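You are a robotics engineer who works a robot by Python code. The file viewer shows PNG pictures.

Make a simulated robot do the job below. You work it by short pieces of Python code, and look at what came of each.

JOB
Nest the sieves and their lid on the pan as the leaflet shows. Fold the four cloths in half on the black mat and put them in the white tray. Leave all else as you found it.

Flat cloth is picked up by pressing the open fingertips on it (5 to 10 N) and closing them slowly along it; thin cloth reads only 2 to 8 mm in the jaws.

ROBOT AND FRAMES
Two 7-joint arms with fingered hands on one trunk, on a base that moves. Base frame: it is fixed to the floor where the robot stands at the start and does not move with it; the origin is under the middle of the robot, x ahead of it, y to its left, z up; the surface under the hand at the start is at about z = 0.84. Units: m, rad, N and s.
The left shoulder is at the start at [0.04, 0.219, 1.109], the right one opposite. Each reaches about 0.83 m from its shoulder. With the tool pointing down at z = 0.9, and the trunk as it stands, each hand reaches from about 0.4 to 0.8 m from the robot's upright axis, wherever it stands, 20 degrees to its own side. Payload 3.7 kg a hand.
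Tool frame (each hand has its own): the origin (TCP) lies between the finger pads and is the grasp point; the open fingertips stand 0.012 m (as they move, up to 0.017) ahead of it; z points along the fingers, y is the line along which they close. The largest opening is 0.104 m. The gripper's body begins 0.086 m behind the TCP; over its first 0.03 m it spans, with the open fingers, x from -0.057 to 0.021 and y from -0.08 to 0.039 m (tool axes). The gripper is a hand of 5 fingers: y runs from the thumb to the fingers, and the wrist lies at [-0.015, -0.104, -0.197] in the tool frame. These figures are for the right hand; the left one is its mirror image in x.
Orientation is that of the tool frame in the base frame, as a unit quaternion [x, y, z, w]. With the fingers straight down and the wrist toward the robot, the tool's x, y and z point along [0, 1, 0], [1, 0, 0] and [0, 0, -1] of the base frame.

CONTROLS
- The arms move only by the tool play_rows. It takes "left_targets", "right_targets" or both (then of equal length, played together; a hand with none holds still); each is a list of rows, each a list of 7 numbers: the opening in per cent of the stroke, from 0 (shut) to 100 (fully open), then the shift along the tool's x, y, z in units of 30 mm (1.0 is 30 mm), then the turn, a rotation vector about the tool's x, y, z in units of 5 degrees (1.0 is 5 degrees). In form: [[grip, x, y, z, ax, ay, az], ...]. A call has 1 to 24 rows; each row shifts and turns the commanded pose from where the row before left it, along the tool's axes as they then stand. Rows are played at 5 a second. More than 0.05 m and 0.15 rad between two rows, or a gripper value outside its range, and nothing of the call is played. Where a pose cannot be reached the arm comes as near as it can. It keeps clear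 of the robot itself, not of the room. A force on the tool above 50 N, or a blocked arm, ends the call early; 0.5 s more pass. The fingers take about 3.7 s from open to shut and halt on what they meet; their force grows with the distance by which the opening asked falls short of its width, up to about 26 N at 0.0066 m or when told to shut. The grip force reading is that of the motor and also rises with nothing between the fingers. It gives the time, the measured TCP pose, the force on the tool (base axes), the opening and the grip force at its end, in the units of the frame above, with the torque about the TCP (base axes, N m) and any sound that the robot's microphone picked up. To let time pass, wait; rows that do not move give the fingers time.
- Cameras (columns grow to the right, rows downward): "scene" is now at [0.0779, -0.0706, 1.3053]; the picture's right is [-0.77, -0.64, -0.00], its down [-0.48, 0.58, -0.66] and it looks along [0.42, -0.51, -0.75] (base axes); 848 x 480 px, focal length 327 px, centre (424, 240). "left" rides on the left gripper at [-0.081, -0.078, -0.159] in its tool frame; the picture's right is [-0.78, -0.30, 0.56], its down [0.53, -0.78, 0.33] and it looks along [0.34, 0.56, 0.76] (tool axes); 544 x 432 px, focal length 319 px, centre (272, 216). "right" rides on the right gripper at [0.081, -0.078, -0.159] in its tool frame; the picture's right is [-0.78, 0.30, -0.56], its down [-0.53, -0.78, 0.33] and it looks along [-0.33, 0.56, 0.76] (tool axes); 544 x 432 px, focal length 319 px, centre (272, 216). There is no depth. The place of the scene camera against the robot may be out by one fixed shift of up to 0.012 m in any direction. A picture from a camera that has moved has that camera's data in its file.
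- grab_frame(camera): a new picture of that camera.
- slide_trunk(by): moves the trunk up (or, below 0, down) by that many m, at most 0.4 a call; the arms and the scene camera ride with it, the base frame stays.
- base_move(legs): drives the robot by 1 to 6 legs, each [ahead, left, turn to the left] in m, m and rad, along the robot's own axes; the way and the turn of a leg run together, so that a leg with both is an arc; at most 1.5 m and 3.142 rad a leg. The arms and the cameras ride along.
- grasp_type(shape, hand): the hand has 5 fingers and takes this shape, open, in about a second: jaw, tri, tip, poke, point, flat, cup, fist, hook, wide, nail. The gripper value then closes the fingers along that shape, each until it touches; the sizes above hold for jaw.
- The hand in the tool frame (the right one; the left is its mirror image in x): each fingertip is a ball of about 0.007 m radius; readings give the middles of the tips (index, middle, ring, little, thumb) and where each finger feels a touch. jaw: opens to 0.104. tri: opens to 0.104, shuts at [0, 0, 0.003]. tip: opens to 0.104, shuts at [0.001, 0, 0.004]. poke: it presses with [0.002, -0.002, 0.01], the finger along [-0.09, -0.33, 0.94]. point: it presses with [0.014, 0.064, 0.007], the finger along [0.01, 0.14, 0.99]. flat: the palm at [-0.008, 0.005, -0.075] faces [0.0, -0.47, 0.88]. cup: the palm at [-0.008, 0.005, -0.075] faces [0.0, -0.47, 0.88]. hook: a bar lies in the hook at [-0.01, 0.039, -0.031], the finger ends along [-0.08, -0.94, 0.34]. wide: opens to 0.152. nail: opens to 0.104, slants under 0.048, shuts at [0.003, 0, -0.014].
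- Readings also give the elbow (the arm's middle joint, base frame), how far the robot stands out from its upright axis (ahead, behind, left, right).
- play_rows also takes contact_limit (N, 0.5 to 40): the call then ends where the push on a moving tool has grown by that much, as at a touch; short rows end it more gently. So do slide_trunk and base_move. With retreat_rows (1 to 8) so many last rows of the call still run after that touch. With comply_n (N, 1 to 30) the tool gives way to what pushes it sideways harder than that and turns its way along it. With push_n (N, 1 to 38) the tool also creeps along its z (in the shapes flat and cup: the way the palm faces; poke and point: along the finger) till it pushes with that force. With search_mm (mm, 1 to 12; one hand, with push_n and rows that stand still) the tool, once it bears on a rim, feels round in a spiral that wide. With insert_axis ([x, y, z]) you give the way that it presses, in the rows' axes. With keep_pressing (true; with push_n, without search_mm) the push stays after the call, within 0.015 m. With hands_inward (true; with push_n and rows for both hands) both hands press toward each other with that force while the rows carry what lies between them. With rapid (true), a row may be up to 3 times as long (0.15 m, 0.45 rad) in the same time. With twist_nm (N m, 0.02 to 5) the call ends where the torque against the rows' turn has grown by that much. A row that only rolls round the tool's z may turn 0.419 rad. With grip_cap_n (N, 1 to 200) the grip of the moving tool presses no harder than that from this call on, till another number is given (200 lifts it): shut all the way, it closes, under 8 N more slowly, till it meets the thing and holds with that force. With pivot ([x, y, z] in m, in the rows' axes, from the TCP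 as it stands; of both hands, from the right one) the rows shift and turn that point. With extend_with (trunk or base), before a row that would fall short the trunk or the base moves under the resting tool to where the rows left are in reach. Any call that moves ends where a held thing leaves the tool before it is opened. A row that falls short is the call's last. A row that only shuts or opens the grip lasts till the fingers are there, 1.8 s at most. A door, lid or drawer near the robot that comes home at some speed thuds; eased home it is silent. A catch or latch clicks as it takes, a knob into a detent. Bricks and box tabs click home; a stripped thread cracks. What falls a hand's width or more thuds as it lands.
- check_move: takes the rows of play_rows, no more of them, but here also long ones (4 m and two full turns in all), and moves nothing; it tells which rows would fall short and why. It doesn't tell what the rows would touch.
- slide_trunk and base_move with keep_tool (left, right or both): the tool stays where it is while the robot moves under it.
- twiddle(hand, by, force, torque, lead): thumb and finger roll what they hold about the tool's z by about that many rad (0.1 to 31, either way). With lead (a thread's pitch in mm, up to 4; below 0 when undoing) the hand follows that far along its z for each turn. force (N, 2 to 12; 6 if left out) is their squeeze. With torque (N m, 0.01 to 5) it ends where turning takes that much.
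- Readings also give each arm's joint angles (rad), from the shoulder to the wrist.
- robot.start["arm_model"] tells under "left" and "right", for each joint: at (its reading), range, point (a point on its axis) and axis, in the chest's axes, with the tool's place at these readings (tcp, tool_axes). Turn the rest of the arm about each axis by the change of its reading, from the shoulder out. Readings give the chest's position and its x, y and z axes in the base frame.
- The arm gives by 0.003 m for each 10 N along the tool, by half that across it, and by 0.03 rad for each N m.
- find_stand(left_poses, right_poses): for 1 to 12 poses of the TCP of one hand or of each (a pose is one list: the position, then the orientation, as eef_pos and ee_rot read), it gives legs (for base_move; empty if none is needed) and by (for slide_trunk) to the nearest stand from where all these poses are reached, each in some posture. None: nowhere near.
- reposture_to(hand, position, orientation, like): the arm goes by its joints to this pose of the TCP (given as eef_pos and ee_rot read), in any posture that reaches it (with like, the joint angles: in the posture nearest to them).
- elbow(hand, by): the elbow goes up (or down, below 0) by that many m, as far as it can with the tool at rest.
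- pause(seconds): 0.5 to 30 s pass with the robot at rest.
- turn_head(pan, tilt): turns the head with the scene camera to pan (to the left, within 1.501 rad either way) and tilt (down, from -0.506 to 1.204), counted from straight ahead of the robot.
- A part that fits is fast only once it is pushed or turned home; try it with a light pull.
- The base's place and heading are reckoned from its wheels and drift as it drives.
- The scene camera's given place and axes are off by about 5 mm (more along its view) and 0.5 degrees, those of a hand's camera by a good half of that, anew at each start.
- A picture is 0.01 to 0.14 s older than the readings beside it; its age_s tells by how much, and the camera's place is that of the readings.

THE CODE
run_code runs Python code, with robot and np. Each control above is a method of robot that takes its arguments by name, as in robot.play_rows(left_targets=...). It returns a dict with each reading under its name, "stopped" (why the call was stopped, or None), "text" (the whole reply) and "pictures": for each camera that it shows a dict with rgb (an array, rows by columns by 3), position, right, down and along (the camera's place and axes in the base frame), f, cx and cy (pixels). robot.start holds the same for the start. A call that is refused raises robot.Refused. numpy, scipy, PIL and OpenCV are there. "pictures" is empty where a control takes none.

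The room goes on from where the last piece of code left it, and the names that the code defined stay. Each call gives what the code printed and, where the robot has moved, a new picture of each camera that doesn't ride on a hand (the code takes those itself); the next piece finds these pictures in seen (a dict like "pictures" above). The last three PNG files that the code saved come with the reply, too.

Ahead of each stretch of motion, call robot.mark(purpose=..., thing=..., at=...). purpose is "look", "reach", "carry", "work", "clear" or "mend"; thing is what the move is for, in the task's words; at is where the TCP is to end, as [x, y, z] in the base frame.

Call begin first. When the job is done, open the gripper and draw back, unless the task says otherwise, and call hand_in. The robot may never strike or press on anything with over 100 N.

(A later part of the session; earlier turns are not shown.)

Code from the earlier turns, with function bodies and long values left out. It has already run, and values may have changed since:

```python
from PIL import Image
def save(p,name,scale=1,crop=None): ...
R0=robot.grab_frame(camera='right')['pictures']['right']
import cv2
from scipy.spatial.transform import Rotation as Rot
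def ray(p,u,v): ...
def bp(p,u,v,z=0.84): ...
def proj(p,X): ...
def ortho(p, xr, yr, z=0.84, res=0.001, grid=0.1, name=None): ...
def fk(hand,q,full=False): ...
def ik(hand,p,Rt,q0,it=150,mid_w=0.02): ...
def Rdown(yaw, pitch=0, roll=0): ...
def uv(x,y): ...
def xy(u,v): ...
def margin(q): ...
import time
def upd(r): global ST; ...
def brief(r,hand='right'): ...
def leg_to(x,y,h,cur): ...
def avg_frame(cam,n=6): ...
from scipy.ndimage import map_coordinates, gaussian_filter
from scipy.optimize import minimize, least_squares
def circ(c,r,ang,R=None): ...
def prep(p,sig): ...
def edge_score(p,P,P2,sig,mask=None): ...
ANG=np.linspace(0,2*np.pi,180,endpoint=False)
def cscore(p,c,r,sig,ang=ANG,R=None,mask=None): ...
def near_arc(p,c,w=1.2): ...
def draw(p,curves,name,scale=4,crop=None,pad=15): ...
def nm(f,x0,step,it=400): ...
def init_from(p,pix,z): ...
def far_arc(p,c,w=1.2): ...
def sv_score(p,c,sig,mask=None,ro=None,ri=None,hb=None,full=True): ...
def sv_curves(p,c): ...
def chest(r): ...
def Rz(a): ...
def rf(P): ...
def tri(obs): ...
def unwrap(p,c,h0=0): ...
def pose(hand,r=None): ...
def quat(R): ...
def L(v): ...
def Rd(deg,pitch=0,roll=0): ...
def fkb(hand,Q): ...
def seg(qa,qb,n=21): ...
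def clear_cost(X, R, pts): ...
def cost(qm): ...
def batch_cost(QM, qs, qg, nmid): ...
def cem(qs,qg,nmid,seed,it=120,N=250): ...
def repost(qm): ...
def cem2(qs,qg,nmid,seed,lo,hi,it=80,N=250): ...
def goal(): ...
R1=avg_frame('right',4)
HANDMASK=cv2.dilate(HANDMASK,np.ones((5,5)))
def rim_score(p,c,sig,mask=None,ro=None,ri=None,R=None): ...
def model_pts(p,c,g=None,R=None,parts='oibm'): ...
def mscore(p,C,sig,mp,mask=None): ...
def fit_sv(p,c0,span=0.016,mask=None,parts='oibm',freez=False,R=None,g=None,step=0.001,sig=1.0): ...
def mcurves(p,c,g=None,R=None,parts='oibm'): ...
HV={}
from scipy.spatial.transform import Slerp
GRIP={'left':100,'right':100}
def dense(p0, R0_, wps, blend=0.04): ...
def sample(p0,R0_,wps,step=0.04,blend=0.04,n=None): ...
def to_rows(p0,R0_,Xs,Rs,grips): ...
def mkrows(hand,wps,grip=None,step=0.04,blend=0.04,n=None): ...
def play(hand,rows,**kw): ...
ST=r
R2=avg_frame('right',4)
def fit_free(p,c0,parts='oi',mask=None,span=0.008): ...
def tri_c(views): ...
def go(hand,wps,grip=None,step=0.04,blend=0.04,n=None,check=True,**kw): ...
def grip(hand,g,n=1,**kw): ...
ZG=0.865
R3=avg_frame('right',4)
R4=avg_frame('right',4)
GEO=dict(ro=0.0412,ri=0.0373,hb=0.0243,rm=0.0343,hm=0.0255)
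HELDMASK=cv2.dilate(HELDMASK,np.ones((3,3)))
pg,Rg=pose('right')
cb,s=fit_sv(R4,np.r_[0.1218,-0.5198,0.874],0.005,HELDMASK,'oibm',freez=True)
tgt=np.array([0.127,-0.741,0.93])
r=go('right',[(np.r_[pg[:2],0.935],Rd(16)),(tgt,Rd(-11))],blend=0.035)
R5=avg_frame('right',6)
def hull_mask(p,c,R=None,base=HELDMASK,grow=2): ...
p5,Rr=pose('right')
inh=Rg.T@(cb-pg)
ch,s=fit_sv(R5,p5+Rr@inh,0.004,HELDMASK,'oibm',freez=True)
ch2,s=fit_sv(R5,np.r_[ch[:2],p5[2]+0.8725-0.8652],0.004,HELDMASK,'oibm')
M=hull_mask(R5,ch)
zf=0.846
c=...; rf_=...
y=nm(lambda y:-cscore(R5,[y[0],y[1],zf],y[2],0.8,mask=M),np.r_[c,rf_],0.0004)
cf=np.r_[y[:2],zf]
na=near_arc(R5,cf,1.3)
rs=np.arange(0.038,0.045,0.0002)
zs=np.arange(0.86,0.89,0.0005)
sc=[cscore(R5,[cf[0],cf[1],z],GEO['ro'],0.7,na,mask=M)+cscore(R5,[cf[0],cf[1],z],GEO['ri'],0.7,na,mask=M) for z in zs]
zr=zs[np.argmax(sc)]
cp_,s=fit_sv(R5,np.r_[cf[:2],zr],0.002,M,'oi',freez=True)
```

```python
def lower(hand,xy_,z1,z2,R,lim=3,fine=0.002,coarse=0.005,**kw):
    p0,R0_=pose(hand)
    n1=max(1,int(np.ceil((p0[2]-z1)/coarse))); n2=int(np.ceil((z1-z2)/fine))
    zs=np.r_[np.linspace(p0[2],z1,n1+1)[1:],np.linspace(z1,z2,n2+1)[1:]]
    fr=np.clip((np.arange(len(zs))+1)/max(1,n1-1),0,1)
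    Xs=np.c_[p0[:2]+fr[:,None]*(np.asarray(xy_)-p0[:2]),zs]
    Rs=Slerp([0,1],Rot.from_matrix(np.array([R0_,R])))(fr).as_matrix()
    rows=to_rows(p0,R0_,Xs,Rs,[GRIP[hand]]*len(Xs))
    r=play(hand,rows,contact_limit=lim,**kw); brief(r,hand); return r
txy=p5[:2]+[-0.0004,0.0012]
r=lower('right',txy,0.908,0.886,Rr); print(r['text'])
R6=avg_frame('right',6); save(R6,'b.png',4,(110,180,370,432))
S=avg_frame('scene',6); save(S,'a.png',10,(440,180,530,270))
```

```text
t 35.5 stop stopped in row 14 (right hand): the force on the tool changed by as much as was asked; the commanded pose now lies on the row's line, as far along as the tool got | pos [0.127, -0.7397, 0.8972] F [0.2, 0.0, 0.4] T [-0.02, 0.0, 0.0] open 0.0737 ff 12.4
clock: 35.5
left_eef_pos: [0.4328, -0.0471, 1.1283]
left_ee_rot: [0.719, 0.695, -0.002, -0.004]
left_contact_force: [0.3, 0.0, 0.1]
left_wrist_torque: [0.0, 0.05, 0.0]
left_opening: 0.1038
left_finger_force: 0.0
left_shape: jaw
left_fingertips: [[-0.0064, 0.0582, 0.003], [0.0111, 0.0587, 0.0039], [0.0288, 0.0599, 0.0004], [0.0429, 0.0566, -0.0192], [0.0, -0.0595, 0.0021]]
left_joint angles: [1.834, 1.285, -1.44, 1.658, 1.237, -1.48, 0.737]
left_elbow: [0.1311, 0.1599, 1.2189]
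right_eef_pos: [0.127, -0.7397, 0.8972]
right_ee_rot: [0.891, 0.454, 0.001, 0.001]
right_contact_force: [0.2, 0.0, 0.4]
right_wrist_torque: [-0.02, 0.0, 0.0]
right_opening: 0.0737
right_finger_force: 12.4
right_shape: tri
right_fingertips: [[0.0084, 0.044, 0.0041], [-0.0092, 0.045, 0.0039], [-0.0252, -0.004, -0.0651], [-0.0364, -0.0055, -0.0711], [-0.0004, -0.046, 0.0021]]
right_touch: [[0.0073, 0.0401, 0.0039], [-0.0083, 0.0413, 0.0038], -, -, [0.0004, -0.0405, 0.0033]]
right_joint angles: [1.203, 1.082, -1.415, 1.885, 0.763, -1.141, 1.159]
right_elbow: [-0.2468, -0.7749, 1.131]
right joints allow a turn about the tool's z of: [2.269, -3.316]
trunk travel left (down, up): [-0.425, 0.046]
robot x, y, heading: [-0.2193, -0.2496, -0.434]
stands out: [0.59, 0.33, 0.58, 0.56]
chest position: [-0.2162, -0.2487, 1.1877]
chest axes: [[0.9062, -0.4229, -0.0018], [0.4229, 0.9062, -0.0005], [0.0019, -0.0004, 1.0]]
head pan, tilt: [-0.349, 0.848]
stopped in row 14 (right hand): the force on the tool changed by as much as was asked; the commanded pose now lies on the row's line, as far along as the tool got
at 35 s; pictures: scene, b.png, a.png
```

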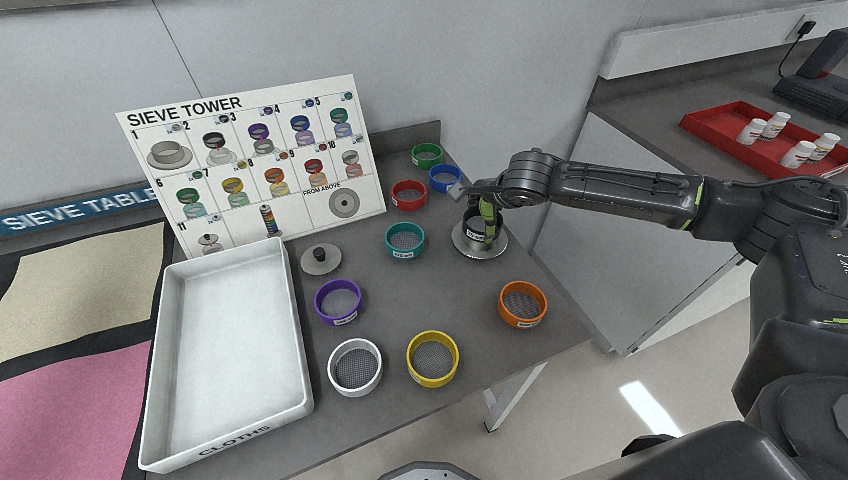

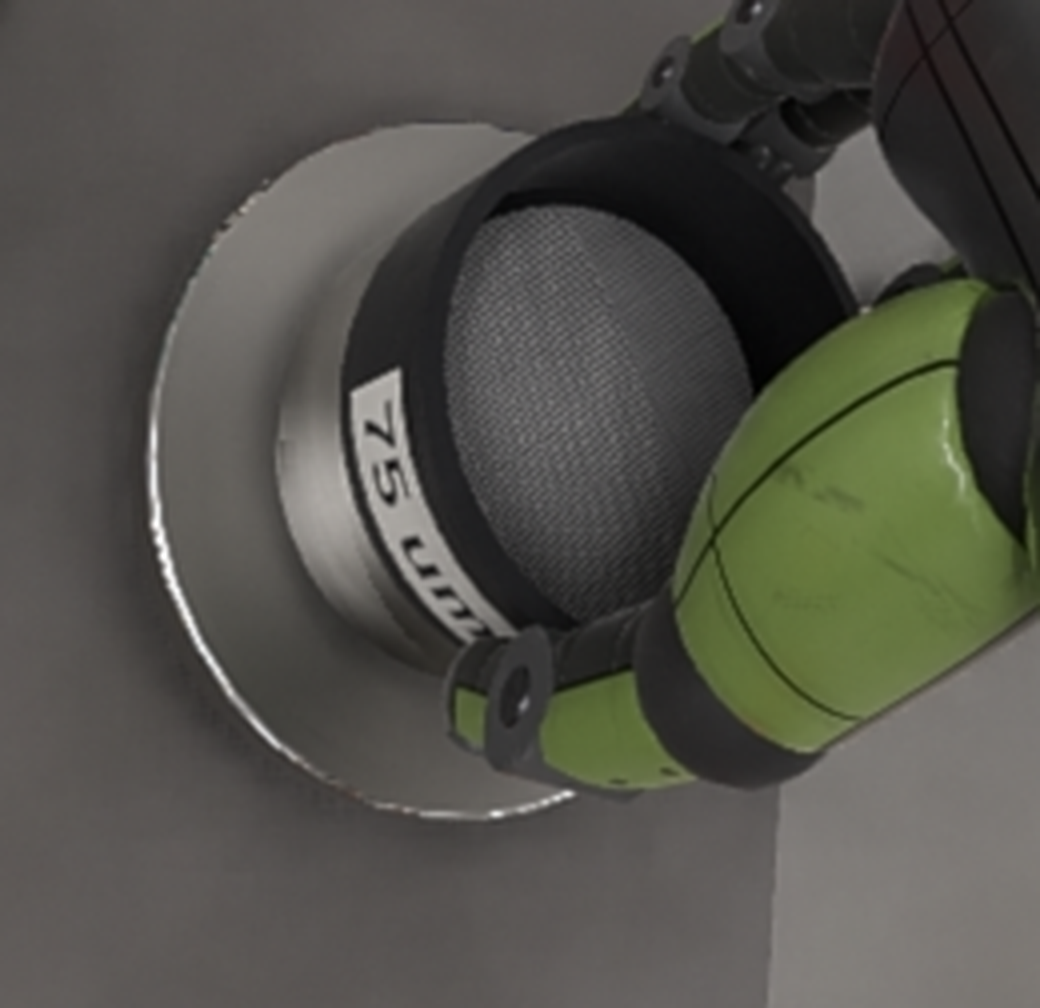

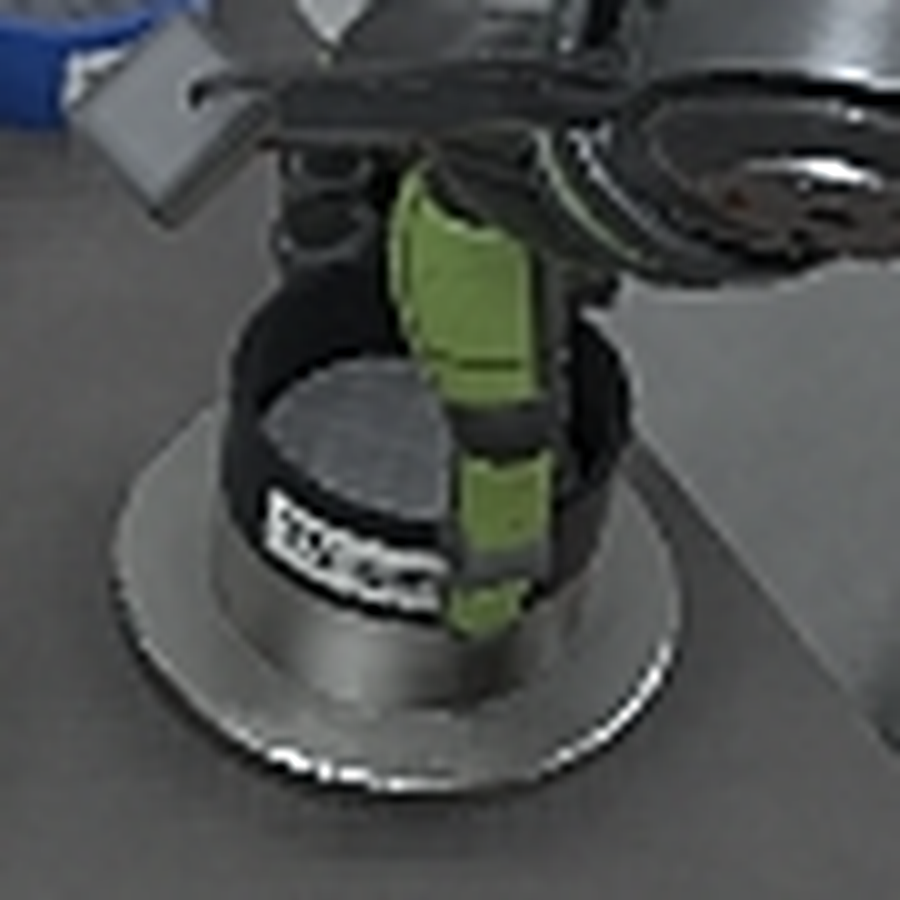

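```python
def tiltR(a,b): return Rot.from_rotvec([a,b,0]).as_matrix()
def fit_tilt(p,c0,mask,parts='oibm',g=None):
    c,s=fit_sv(p,c0,0.003,mask,parts,freez=True,g=g)
    f=lambda y:-mscore(p,y[:3],0.7,model_pts(p,c,g,tiltR(y[3],y[4]),parts),mask)[0]
    y=nm(f,np.r_[c,0,0],[0.0005,0.0005,0.0008,0.02,0.02]); return y,-f(y)
p6,Rr6=pose('right')
for nme,p,pp,RR in (('R4',R4,pg,Rg),('R5',R5,p5,Rr),('R6',R6,p6,Rr6)):
    y,s=fit_tilt(p,pp+RR@inh,HELDMASK); print(nme,y[:3].round(4),'inhand',(RR.T@(y[:3]-pp)).round(4),'tilt deg (tool x,y)',np.degrees(RR.T@np.r_[y[3:],0])[:2].round(2),round(s,1))
M6=hull_mask(R6,y[:3])
yy=nm(lambda y:-cscore(R6,[y[0],y[1],zf],y[2],0.8,mask=M6),[0.1253,-0.7419,0.0616],0.0004); print('foot',yy)
print('foot tri',tri_c([(R5,cf),(R6,np.r_[yy[:2],zf])]))
# gap between the sieve's lower edge and the pan's rim
cf6=np.r_[yy[:2],zf]; na=near_arc(R6,cf6,1.2)
U=[]
for zz in np.arange(0.910,0.840,-0.0002):
    q=proj(R6,circ([cf6[0],cf6[1],zz],GEO['ro'],near_arc(R6,cf6,1.3)[0]+np.linspace(0,2.6,700)))
    U.append(np.stack([map_coordinates(R6['rgb'][...,k].astype(float),[q[:,1]-.5,q[:,0]-.5],order=3) for k in range(3)],-1))
U=np.ascontiguousarray((np.clip(np.array(U),0,255)/255)**0.7*255).astype(np.uint8); U=cv2.resize(U,None,fx=1.6,fy=2)
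for zz in np.arange(0.905,0.84,-0.005): cv2.putText(U,'- %.3f'%zz,(0,int((0.910-zz)/0.0001)+4),0,0.4,(255,255,0),1)
Image.fromarray(U).save('a.png')
```

```text
R4 [ 0.1228 -0.5216  0.8694] inhand [-0.0025  0.0017 -0.0042] tilt deg (tool x,y) [-1.44 -0.43] 11.0
R5 [ 0.1259 -0.7438  0.9341] inhand [-0.0026 -0.     -0.0047] tilt deg (tool x,y) [-1.4  -1.28] 11.1
R6 [ 0.1254 -0.7422  0.9023] inhand [-0.003   0.0002 -0.0051] tilt deg (tool x,y) [-1.33  0.18] 11.7
foot [ 0.12529732 -0.74238478  0.06153151]
foot tri [ 0.12493196 -0.73915079  0.8518439 ]
at 35 s; pictures: a.png
```

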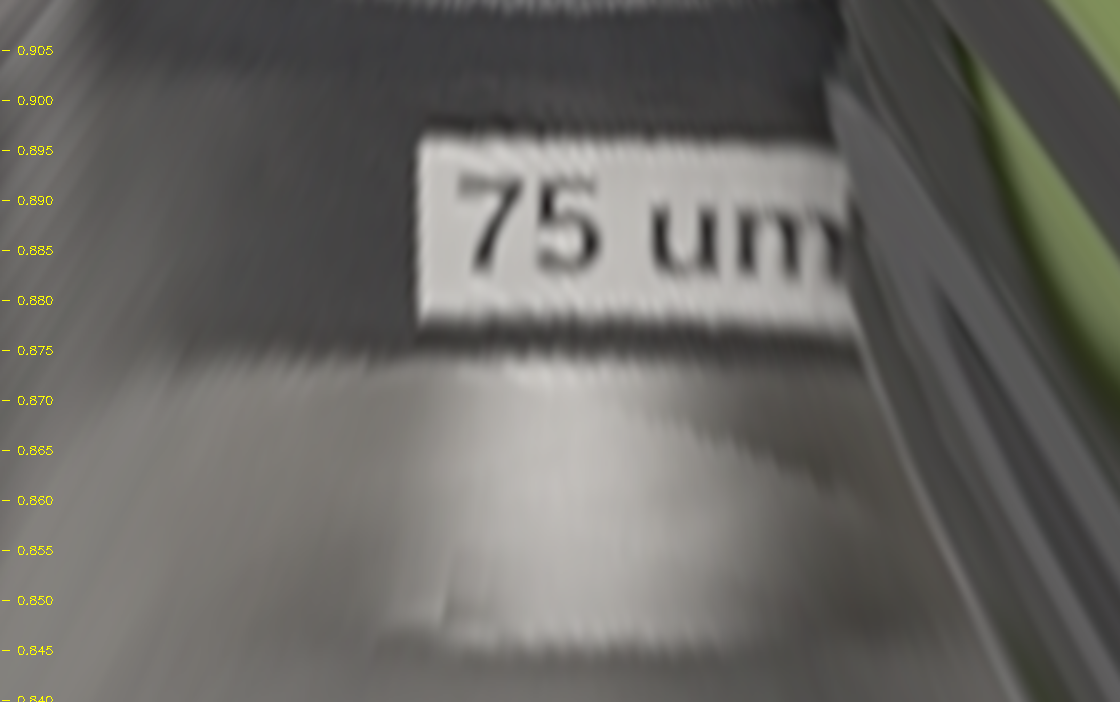

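```python
robot.mark(purpose='work',thing='press the black sieve home on the pan',at=L(p6-[0,0,0.002]))
r=grip('right',0,n=5,push_n=8); print(r['text'].split('right_eef_pos')[1])
R7=avg_frame('right',6); save(R7,'b.png',4,(110,180,370,432))
p7,Rr7=pose('right'); y,s=fit_tilt(R7,p7+Rr7@inh,HELDMASK); print(y[:3].round(4),'inhand',(Rr7.T@(y[:3]-p7)).round(4),np.degrees(Rr7.T@np.r_[y[3:],0])[:2].round(2))
```

```text
t 36.8 stop None | pos [0.1272, -0.7392, 0.8964] F [-1.4, 0.5, 7.7] T [-0.03, 0.06, 0.0] open 0.0731 ff 11.6
: [0.1272, -0.7392, 0.8964]
right_ee_rot: [0.891, 0.454, 0.001, -0.001]
right_contact_force: [-1.4, 0.5, 7.7]
right_mean force: [-0.37, 0.08, 6.0]
right_wrist_torque: [-0.03, 0.06, 0.0]
right_opening: 0.0731
right_finger_force: 11.6
right_shape: tri
right_fingertips: [[0.0084, 0.044, 0.0041], [-0.0104, 0.0448, 0.0044], [-0.0252, -0.004, -0.0651], [-0.0364, -0.0055, -0.0711], [0.0002, -0.0464, 0.0034]]
right_touch: [[0.0069, 0.04, 0.0039], [-0.0097, 0.0402, 0.0042], -, -, [0.0003, -0.0411, 0.0032]]
right_joint angles: [1.201, 1.077, -1.414, 1.876, 0.768, -1.138, 1.154]
right_elbow: [-0.2461, -0.7751, 1.1301]
right joints allow a turn about the tool's z of: [2.269, -3.316]
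trunk travel left (down, up): [-0.425, 0.046]
robot x, y, heading: [-0.2193, -0.2496, -0.434]
stands out: [0.59, 0.33, 0.58, 0.56]
chest position: [-0.217, -0.2478, 1.1876]
chest axes: [[0.9062, -0.4229, -0.0008], [0.4229, 0.9062, -0.0009], [0.0011, 0.0004, 1.0]]
head pan, tilt: [-0.349, 0.848]
[ 0.1256 -0.7417  0.9021] inhand [-0.0029  0.0001 -0.0057] [-1.34  0.15]
at 37 s; pictures: scene, b.png
```

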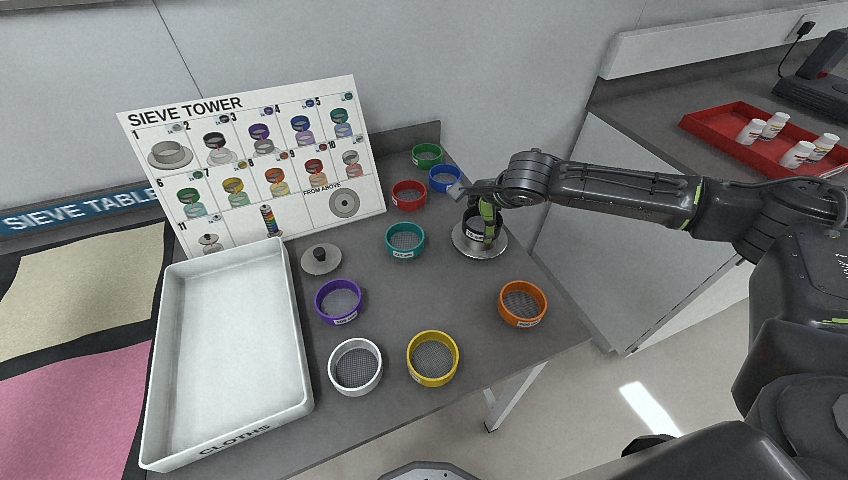

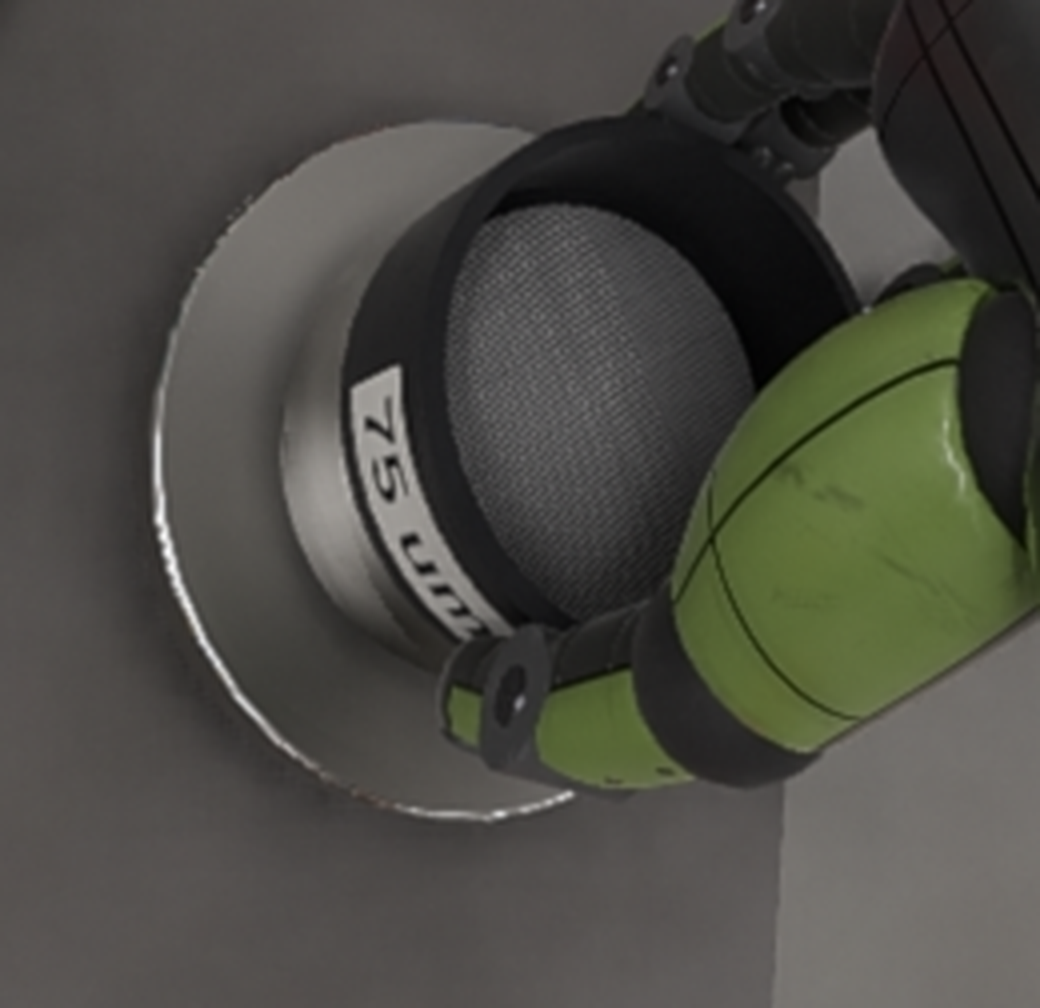

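```python
GEO['hb']=0.0275
robot.mark(purpose='clear',thing='black sieve',at=L(p7+[0,0,0.04]))
r=grip('right',100)
T=avg_frame('right',6); pT,RT=pose('right')
TOP,s=fit_sv(T,np.r_[0.1254,-0.7417,0.903],0.004,HANDMASK,'oibm',freez=True); print('top',TOP,s)
draw(T,mcurves(T,TOP),'a.png',5,(130,190,340,400))
# tray's right rim, from the earlier hand pictures
print('tray corner',rf(tri([(R0,175,52),(R1,214,35)])), 'rim pt',rf(bp(R1,0,104,0.888)),'bottom',rf(bp(R1,0,140,0.84)),rf(bp(R1,190,64,0.84)))
c=np.array([0.2022,-0.4255,ZG]); Rp=Rd(28)
robot.mark(purpose='reach',thing='purple sieve',at=L(c))
r=go('right',[(pT+[0,0,0.055],RT),(np.r_[c[:2],0.945],Rp),(c,Rp)],blend=0.035)
G0=avg_frame('right',4); save(G0,'b.png',2)
pg,Rg=pose('right'); cc,s=fit_sv(G0,np.r_[c[:2],0.8725],0.008,HANDMASK,'oibm'); print('in open hand',(Rg.T@(cc-pg)).round(4))
```

```text
t 39.3 stop None | pos [0.1279, -0.7398, 0.8971] F [0.0, 0.0, -0.1] T [0.0, -0.01, 0.01] open 0.0998 ff 0.0
top [ 0.12569399 -0.74163517  0.90429557] 9.738280301448764
tray corner [0.64789592 0.1120758  0.86769695] rim pt [0.39143156 0.09224798 0.888     ] bottom [0.38790661 0.09336447 0.84      ] [0.61053575 0.10202334 0.84      ]
t 43.3 stop None | pos [0.2005, -0.4259, 0.861] F [0.0, 0.0, -0.1] T [0.0, 0.0, 0.01] open 0.0998 ff 0.0
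in open hand [ 0.0016  0.0026 -0.0115]
at 43 s; pictures: scene, a.png, b.png
```

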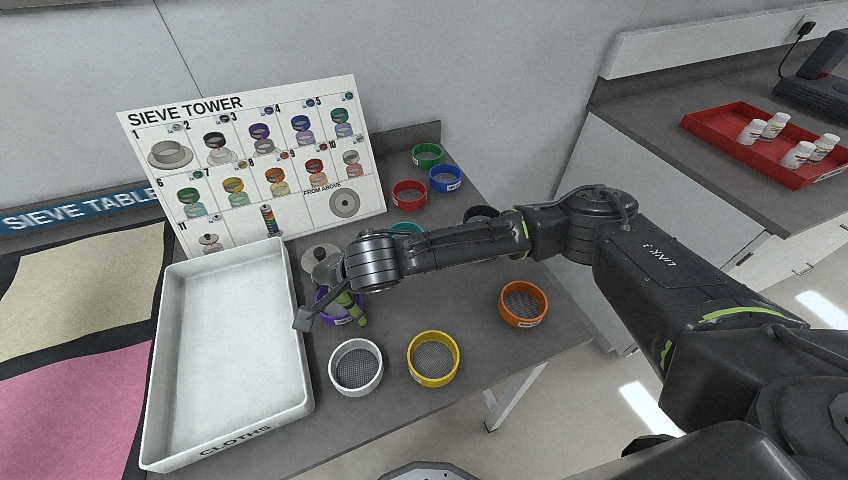

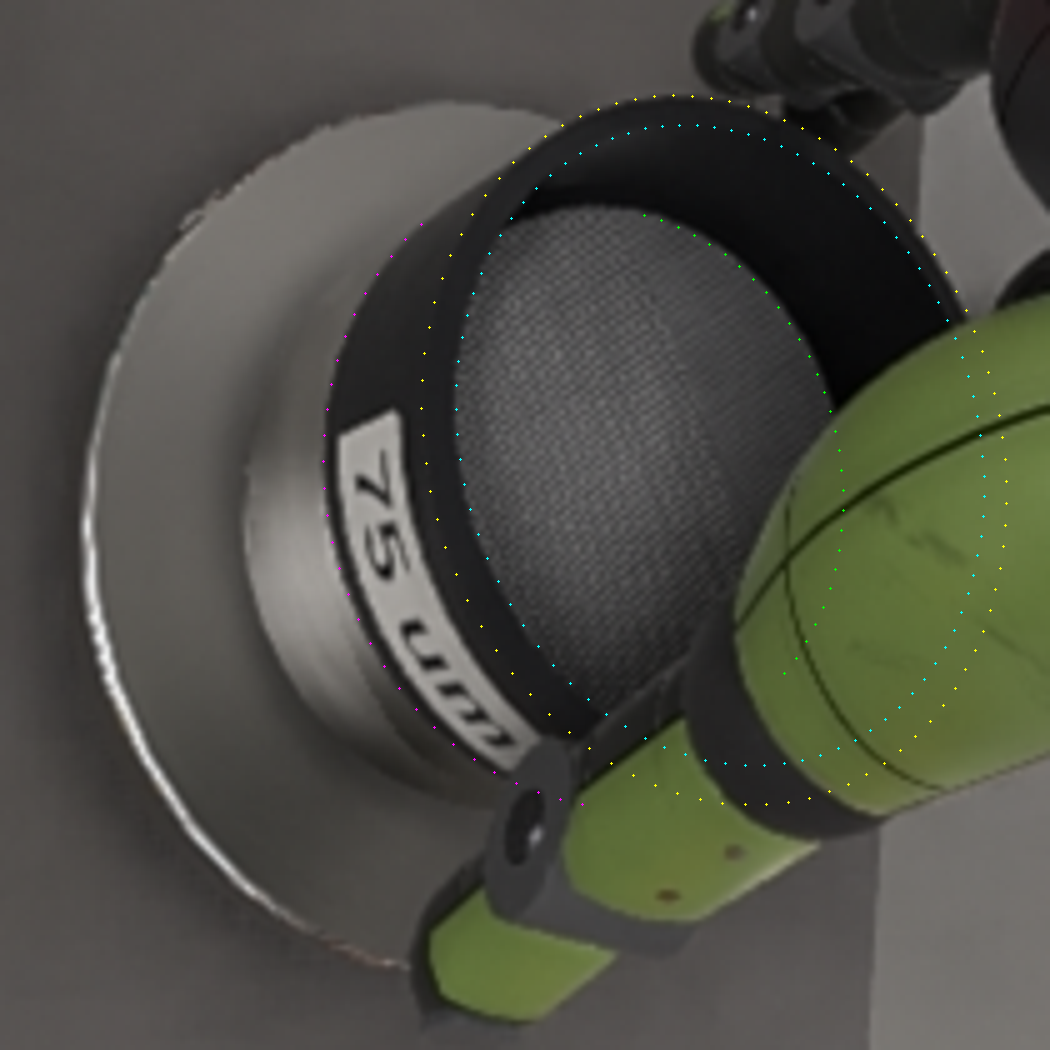

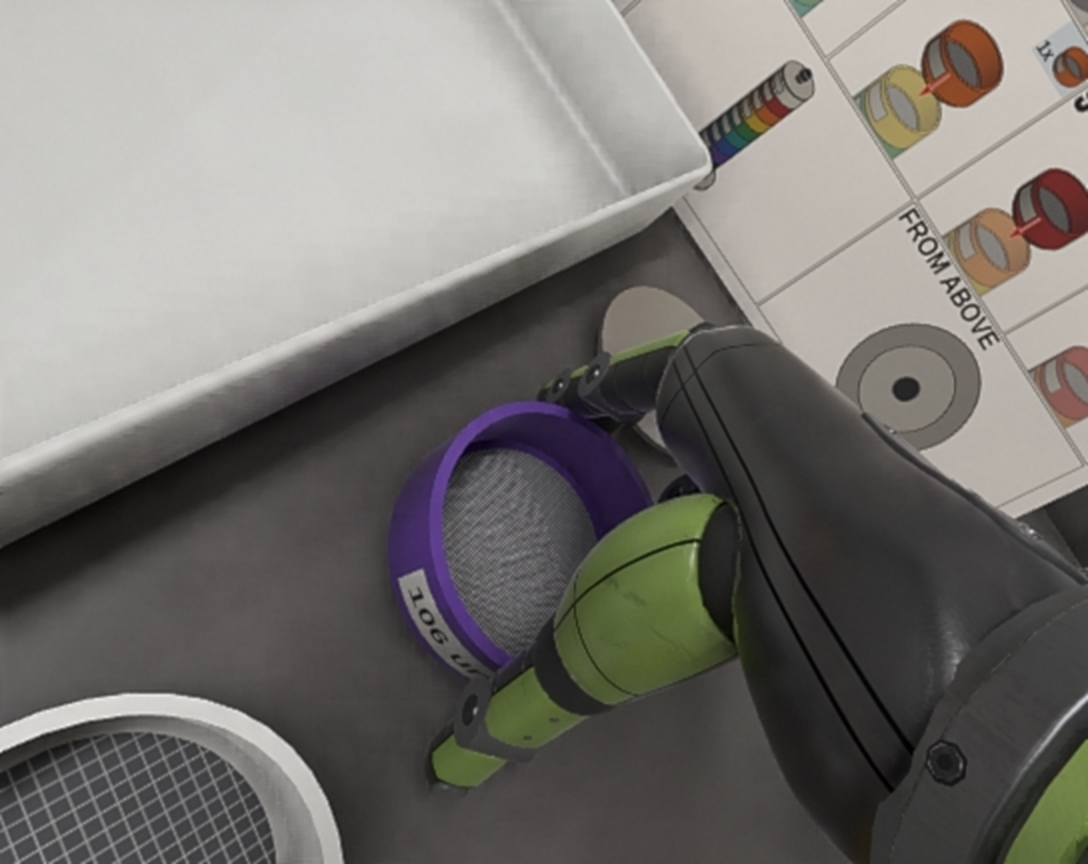

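```python
def cmd_pose(hand):
    key=hand+' fingertips at the last pose, as now bent (base frame)'; g=GRIP[hand]
    def tips(d):
        c=robot.check_move(**{hand+'_targets':[[g]+list(np.array(d)/0.03)+[0,0,0]]}); return np.array(c[key]).mean(0)
    t0=tips([0,0,0]); A=np.stack([(tips(e)-t0) for e in np.eye(3)*1.0],1)
    U,_,V=np.linalg.svd(A); R=U@V
    return t0-R@np.array(ST[hand+'_fingertips']).mean(0),R
r=grip('right',0,grip_cap_n=12); print(r['right_touch'])
pg,Rg=pose('right')
t0=time.time(); pc,Rc=cmd_pose('right'); print('cmd-meas',(pc-pg).round(4),Rot.from_matrix(Rc@Rg.T).as_rotvec().round(4),time.time()-t0)
G1=avg_frame('right',4); cc,s=fit_sv(G1,cc,0.005,HELDMASK,'oibm',freez=True); inh=Rg.T@(cc-pg); print('in hand',inh.round(4),cc)
draw(G1,mcurves(G1,cc),'a.png',5,(170,185,350,380));
```

```text
t 45.8 stop None | pos [0.2008, -0.4256, 0.8611] F [0.4, -0.3, 1.9] T [-0.01, -0.05, -0.02] open 0.0856 ff 12.2
[[0.007, 0.0396, -0.0172], [-0.0087, 0.0387, 0.0037], None, None, [0.0, -0.0409, -0.0182]]
cmd-meas [ 0.      0.0001 -0.0011] [0.0014 0.0021 0.0023] 1.263256549835205
in hand [ 0.002   0.0003 -0.0109] [ 0.20097933 -0.42359856  0.87195829]
at 46 s; pictures: scene, a.png
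```

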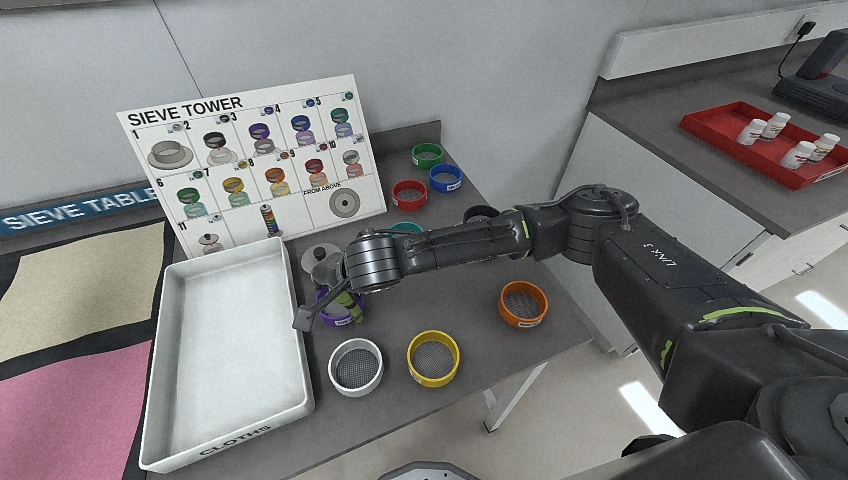

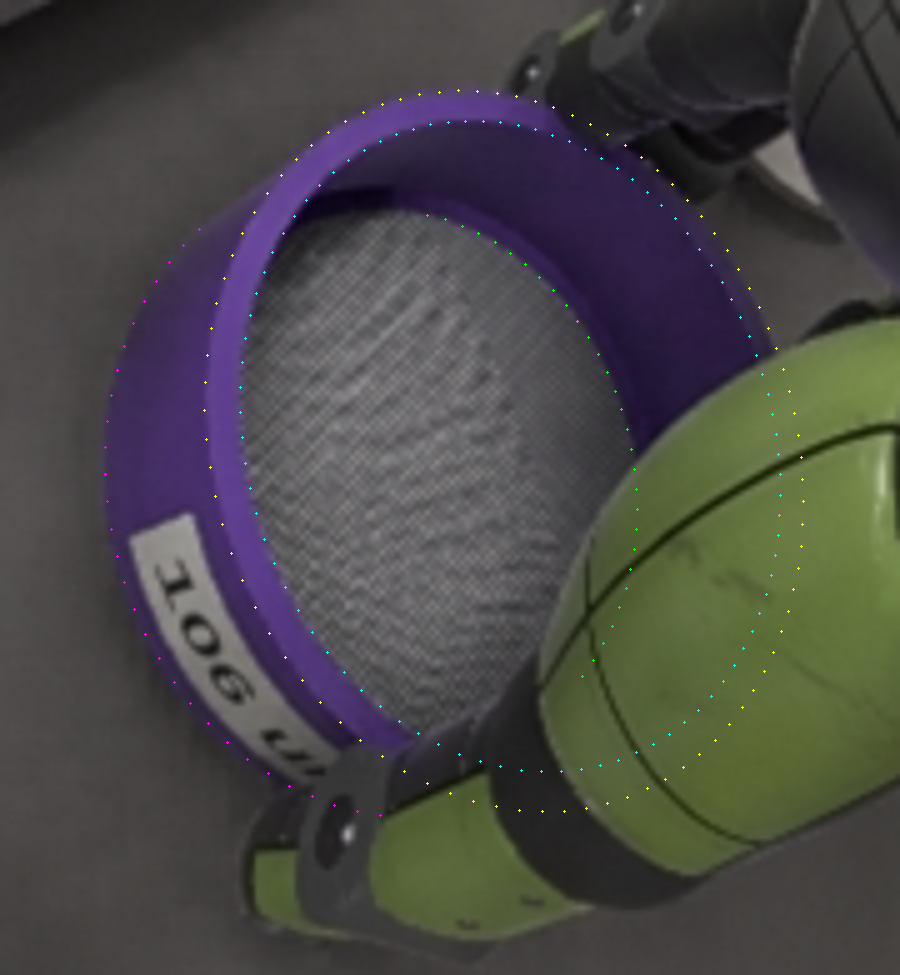

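```python
def mkrows(hand,wps,grip=None,step=0.04,blend=0.04,n=None):
    p0,R0_=cmd_pose(hand); Xs,Rs,fr=sample(p0,R0_,wps,step,blend,n)
    g=GRIP[hand] if grip is None else grip
    gs=[g(f) for f in fr] if callable(g) else [g]*len(Xs)
    return to_rows(p0,R0_,Xs,Rs,gs)
def lower(hand,dxy,z1,z2,lim=3,fine=0.002,coarse=0.005,drot=None,**kw):
    pm,_=pose(hand); _,R0_=cmd_pose(hand); p0=pm
    n1=max(1,int(np.ceil((p0[2]-z1)/coarse))); n2=int(np.ceil((z1-z2)/fine))
    zs=np.r_[np.linspace(p0[2],z1,n1+1)[1:],np.linspace(z1,z2,n2+1)[1:]]
    fr=np.clip((np.arange(len(zs))+1)/max(1,n1-1),0,1)
    Xs=np.c_[p0[:2]+fr[:,None]*np.asarray(dxy),zs]
    Rs=[(Rot.from_rotvec(np.asarray(drot)*f).as_matrix() if drot is not None else np.eye(3))@R0_ for f in fr]
    rows=to_rows(p0,R0_,Xs,Rs,[GRIP[hand]]*len(Xs))
    r=play(hand,rows,contact_limit=lim,**kw); brief(r,hand); return r
def measure(inh,top,span=0.006,name='a.png',tparts='oib'):
    I=avg_frame('right',6); p,R=pose('right')
    ch,s=fit_sv(I,p+R@inh,0.004,HELDMASK,'oibm',freez=True)
    y,s2=fit_tilt(I,ch,HELDMASK)
    M=hull_mask(I,ch)
    ct,st=fit_sv(I,top,span,M,tparts,step=0.0007)
    cf_,sf=fit_sv(I,ct,0.001,M,tparts,freez=True)
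    print('held',ch.round(4),'inhand',(R.T@(ch-p)).round(4),'| tilt fit',y[:3].round(4),np.degrees(R.T@np.r_[y[3:],0])[:2].round(2))
    print('top',ct.round(4),round(st,1),'free z',cf_.round(4),'| offset mm',((ct-ch)*1000).round(1))
    draw(I,mcurves(I,ch)+mcurves(I,ct,parts=tparts),name,5,(130,185,350,400))
    return I,ch,ct,y
Rp=Rd(-23); hover=np.r_[TOP[:2]-(Rp@inh)[:2],TOP[2]+0.0275+inh[2]+0.028]
robot.mark(purpose='carry',thing='purple sieve onto the black one',at=L(hover-[0,0,0.028]))
r=go('right',[(np.r_[pg[:2],0.955],Rd(22)),(hover,Rp)],blend=0.045); print(r['right_touch'],r['right_joint angles'])
I,ch,ct,y=measure(inh,TOP)
```

```text
t 49.3 stop None | pos [0.1242, -0.7432, 0.9491] F [-0.2, 0.1, -0.3] T [-0.02, -0.01, 0.01] open 0.0856 ff 12.0
[[0.008, 0.0399, -0.0146], [-0.0079, 0.0387, 0.004], None, None, [0.0001, -0.0415, -0.0175]] [1.279, 1.049, -1.337, 1.922, 0.812, -1.408, 1.293]
held [ 0.1238 -0.7411  0.9575] inhand [ 0.0011 -0.0019 -0.0084] | tilt fit [ 0.1238 -0.7419  0.9558] [-1.13 -0.05]
top [ 0.1255 -0.7408  0.9043] 7.3 free z [ 0.1256 -0.7413  0.9028] | offset mm [  1.7   0.3 -53.2]
at 49 s; pictures: scene, a.png
```

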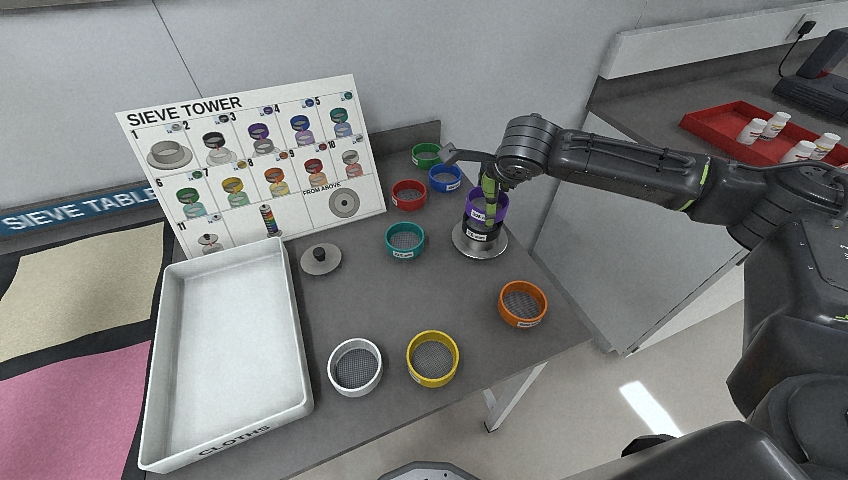

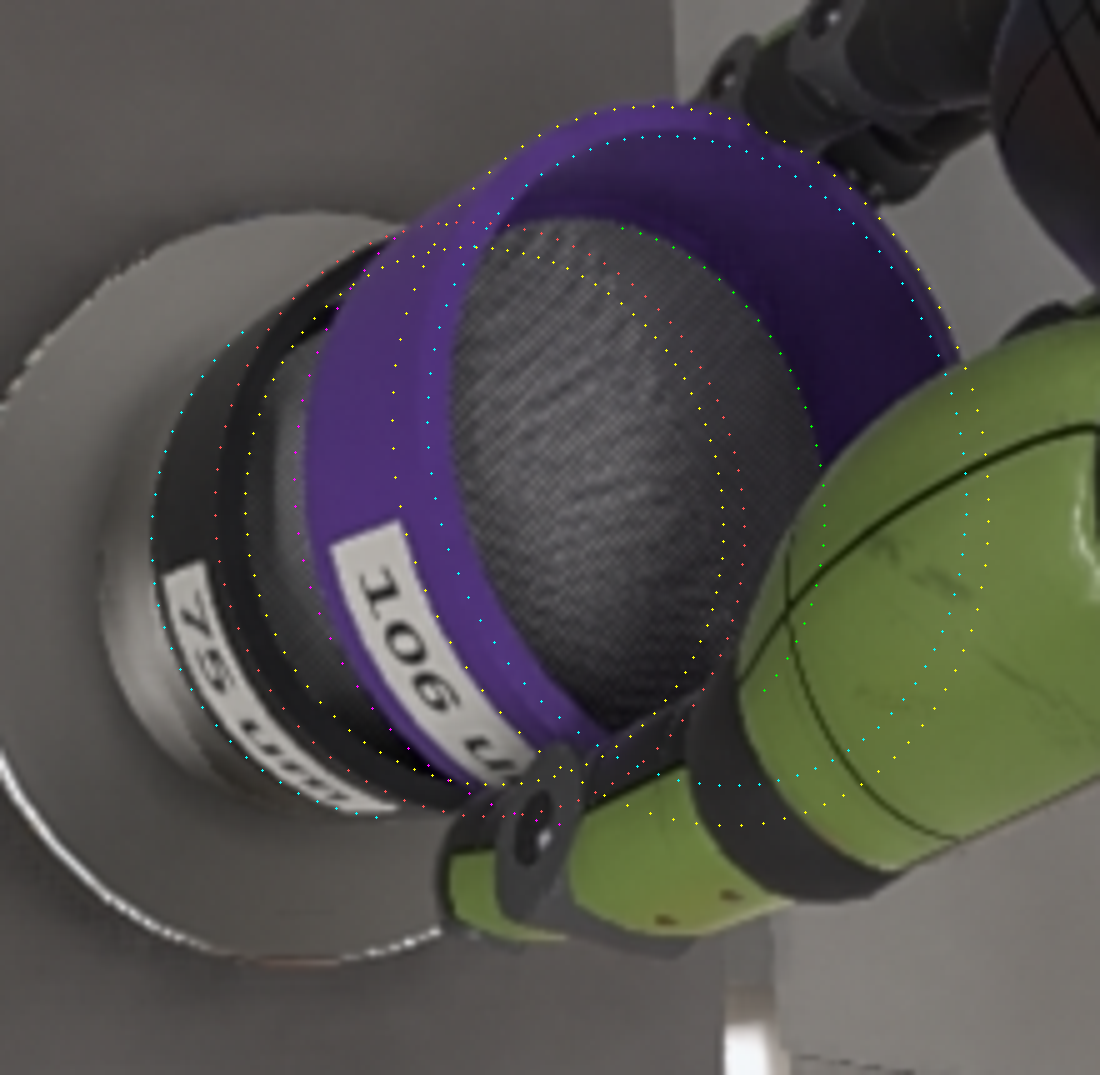

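```python
HUE=dict(purple=(75,45,120),blue=(30,55,130),teal=(25,115,110),green=(30,100,45),yellow=(175,145,30),orange=(175,85,25),red=(135,35,35))
def cmap(p,col):
    key='cm'+col
    if key not in p:
        im=p['rgb'].astype(float)
        if col in HUE:
            lg=np.log(im+12); ch=lg-lg.mean(-1,keepdims=True)
            h=np.log(np.array(HUE[col])+12.); h-=h.mean(); m=(ch@h)/(h@h)
            perp=np.linalg.norm(ch-m[...,None]*h,axis=-1)/np.linalg.norm(h)
            m=np.clip(m-0.7*perp,0,1.0)
        elif col=='black': m=np.clip((95-im.mean(-1))/55,0,1)
        else: m=np.clip((im.mean(-1)-70)/90,0,1)
        p[key]=(gaussian_filter(m,0.7,order=(0,1)),gaussian_filter(m,0.7,order=(1,0)),m)
    return p[key]
def sil_pts(p,c,R=None,g=None,parts='oibm'):
    g=g or GEO; R=np.eye(3) if R is None else R; out=[]
    d=R.T@(np.array(p['position'])-c); a0=np.arctan2(d[1],d[0]); D=np.hypot(d[0],d[1])
    w=np.arccos(min(1,g['ro']/D))
    def add(r,dz,ang,sg):
        out.append((circ([0,0,dz],r,ang)@R.T,circ([0,0,dz],r,ang+0.01)@R.T,np.full(len(ang),sg*1.0)))
    if 'o' in parts: add(g['ro'],0,a0+np.pi+np.linspace(-(np.pi-w),np.pi-w,120),1)
    if 'i' in parts: add(g['ri'],0,a0+np.linspace(-1.0,1.0,70),-1)
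    if 'b' in parts: add(g['ro'],-g['hb'],a0+np.linspace(-w,w,70),1)
    if 'm' in parts: add(g['rm'],-g['hm'],a0+np.pi+np.linspace(-1.7,1.7,90),-1)
    return [np.concatenate([o[i] for o in out]) for i in range(3)]
def sscore(p,col,C,mp,mask=None):
    C=np.atleast_2d(C); A,B,sg=mp; gx,gy,_=cmap(p,col)
    a=proj(p,(C[:,None]+A).reshape(-1,3)); t=proj(p,(C[:,None]+B).reshape(-1,3))-a; t/=np.linalg.norm(t,axis=1)[:,None]
    co=[a[:,1]-0.5,a[:,0]-0.5]
    s=(map_coordinates(gx,co,order=1)*t[:,1]-map_coordinates(gy,co,order=1)*t[:,0])
    if mask is not None: s=s*(1-map_coordinates(mask,co,order=1,cval=1))
    return s.reshape(len(C),-1)@sg
def fit_col(p,col,c0,span=0.006,mask=None,mode='xy',parts='oibm',g=None,zspan=0.004,step=0.0007):
    c0=np.asarray(c0,float); mp=sil_pts(p,c0,None,g,parts); gr=np.arange(-span,span+1e-9,step)
    C=np.stack([a.ravel() for a in np.meshgrid(gr,gr,[0.0] if mode=='xy' else np.arange(-zspan,zspan+1e-9,0.002))],-1)+c0
    c=C[sscore(p,col,C,mp,mask).argmax()]; mp=sil_pts(p,c,None,g,parts)
    if mode=='xy': y=np.r_[nm(lambda y:-sscore(p,col,np.r_[y,c[2]],mp,mask)[0],c[:2],0.0004),c[2]]; return y,sscore(p,col,y,mp,mask)[0]
    c=nm(lambda y:-sscore(p,col,y,mp,mask)[0],c,0.0006)
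    if mode=='xyz': return c,sscore(p,col,c,mp,mask)[0]
    f=lambda y:-sscore(p,col,y[:3],sil_pts(p,c,tiltR(y[3],y[4]),g,parts),mask)[0]
    ys=[nm(f,np.r_[c,a,b],[0.0005,0.0005,0.0008,0.02,0.02]) for a,b in ((0,0),(.05,0),(-.05,0),(0,.05),(0,-.05))]
    y=min(ys,key=f); return y,-f(y)
def scurves(p,y,parts='oibm',g=None):
    R=tiltR(y[3],y[4]) if len(y)>3 else None
    return [sil_pts(p,y[:3],R,g,k)[0]+y[:3] for k in parts]
# calibrate the model on the purple sieve standing on the table (4 views)
views=[(R1,HANDMASK),(R2,HANDMASK),(R3,HANDMASK),(G0,HANDMASK)]
cs=[fit_col(p,'purple',[0.202,-0.4255,0.8725],mask=m,mode='xyz')[0] for p,m in views]; print(np.round(cs,4))
def f(y):
    g=dict(ro=0.0412,ri=y[0],hb=y[1],rm=y[2],hm=y[3])
    return -sum(sscore(p,'purple',y[4+3*i:7+3*i],sil_pts(p,cs[i],None,g),m)[0] for i,(p,m) in enumerate(views))
y=np.r_[0.0373,0.026,0.0343,0.0255,np.ravel(cs)]
for it in range(3): y=minimize(f,y,method='Powell',options=dict(direc=np.eye(16)*0.0003,xtol=1e-3,ftol=1e-6)).x
print(y[:4].round(4),y[4:].reshape(-1,3).round(4))
GC=dict(ro=0.0412,ri=y[0],hb=y[1],rm=y[2],hm=y[3])
p_,R_=pose('right')
for nme,im,pp,RR in (('G1',G1,pg,Rg),('I',I,p_,R_)):
    for mode in ('xyz','tilt'):
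        yy,s=fit_col(im,'purple',pp+RR@inh,0.004,HELDMASK,mode,g=GC); print(nme,mode,yy[:3].round(4),(RR.T@(yy[:3]-pp)).round(4),np.degrees(RR.T@np.r_[yy[3:],0,0,0][:3])[:2].round(2),round(s,1))
draw(I,scurves(I,yy,g=GC),'a.png',5,(130,185,350,400));
```

```text
[[ 0.1996 -0.4246  0.8768]
 [ 0.2011 -0.4254  0.8745]
 [ 0.2011 -0.4257  0.8743]
 [ 0.2019 -0.4238  0.8743]]
[0.0369 0.0273 0.0341 0.0245] [[ 0.1993 -0.4247  0.8769]
 [ 0.2007 -0.4255  0.8745]
 [ 0.2009 -0.4257  0.8742]
 [ 0.2018 -0.4238  0.8739]]
G1 xyz [ 0.2004 -0.4233  0.8724] [ 0.0023 -0.0003 -0.0113] [0. 0.] 39.8
G1 tilt [ 0.2003 -0.4237  0.8718] [ 0.0019 -0.0003 -0.0107] [-0.88  0.73] 40.6
I xyz [ 0.1244 -0.7436  0.9542] [-0.0001  0.0004 -0.0051] [0. 0.] 33.5
I tilt [ 0.1241 -0.743   0.9568] [ 0.     -0.0003 -0.0077] [1.43 2.11] 40.7
at 49 s; pictures: a.png
```

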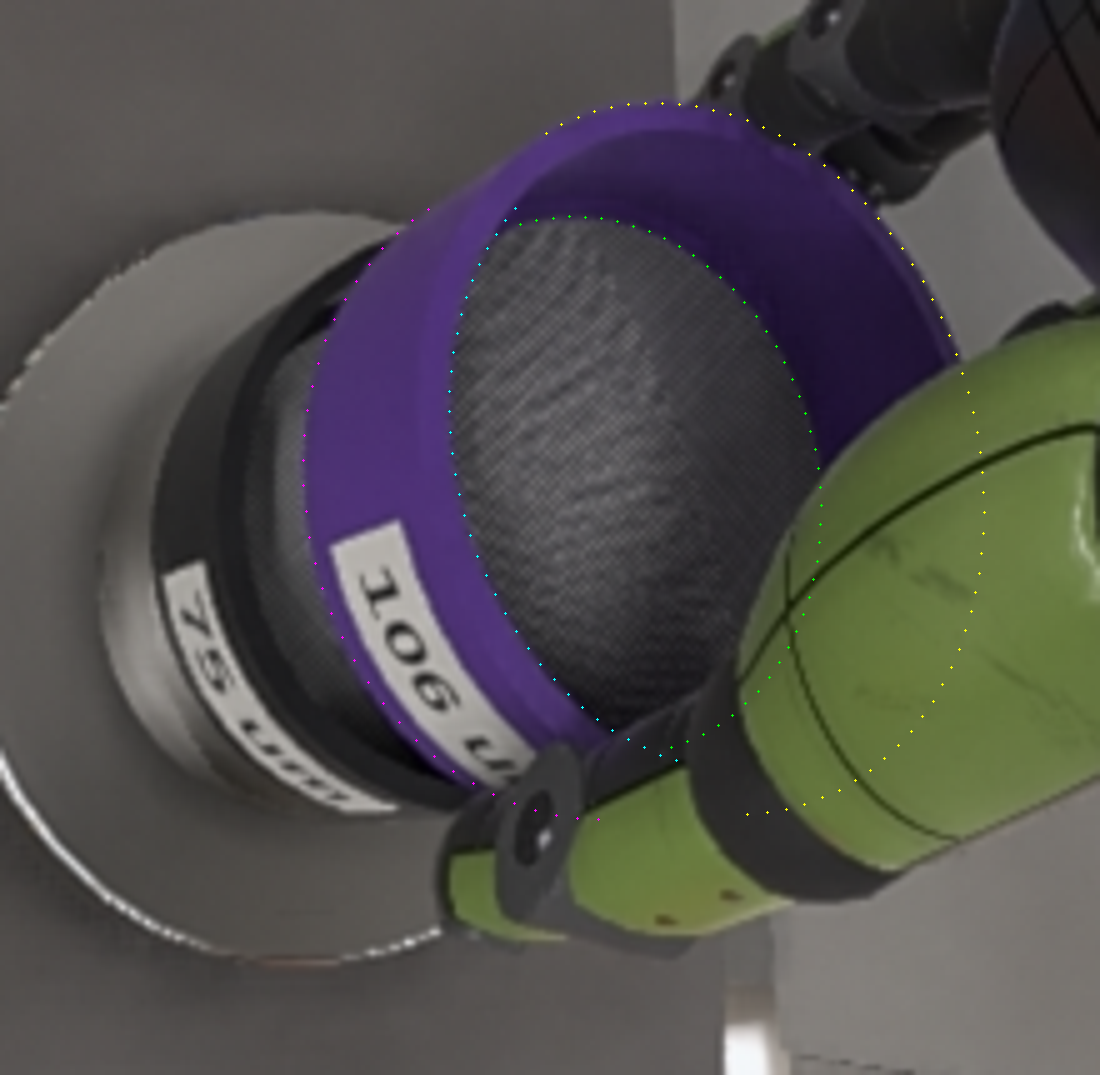

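```python
GEO.update(GC)
TB=np.radians([-0.5,0.4,0])   # tilt that a level sieve shows, tool axes
def correction(y,ct):
    p,R=pose('right'); w=np.r_[y[3:5],0]-R@TB; w[2]=0
    d=-w; Rc=Rot.from_rotvec(d).as_matrix()
    c=p+Rc@(y[:3]-p)
    zs=p[2]-(c[2]-ct[2]-PITCH)
    return ct[:2]-c[:2],d,zs
PITCH=0.0275
ct=np.array([0.1255,-0.7405,0.9052])
dxy,drot,zs=correction(yy,ct); print(dxy,np.degrees(drot),zs)
r=lower('right',dxy,zs+0.011,zs-0.006,drot=drot); print(r['right_touch'])
I=avg_frame('right',6); p_,R_=pose('right')
y2,s=fit_col(I,'purple',p_+R_@np.array([0,0,-0.008]),0.004,HELDMASK,'tilt'); print(y2[:3].round(4),(R_.T@(y2[:3]-p_)).round(4),np.degrees(R_.T@np.r_[y2[3:],0])[:2].round(2),round(s,1))
save(I,'a.png',5,(130,185,350,400))
S=avg_frame('scene',6); save(S,'b.png',10,(440,170,530,265))
```

```text
[0.00142339 0.00216121] [-2.5790282  -0.02069395 -0.        ] 0.925051173953365
t 52.5 stop stopped in row 12 (right hand): the force on the tool changed by as much as was asked; the commanded pose now lies on the row's line, as far along as the tool got | pos [0.1253, -0.7403, 0.9224] F [0.6, -0.3, 0.6] T [-0.07, 0.03, -0.02] open 0.0853 ff 12.0
[[0.008, 0.0408, -0.0149], [-0.0075, 0.0393, 0.0043], None, None, [0.0007, -0.041, -0.0177]]
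[ 0.1247 -0.7383  0.932 ] [ 0.0006 -0.0016 -0.0097] [-0.33  0.21] 41.1
at 52 s; pictures: scene, a.png, b.png
```

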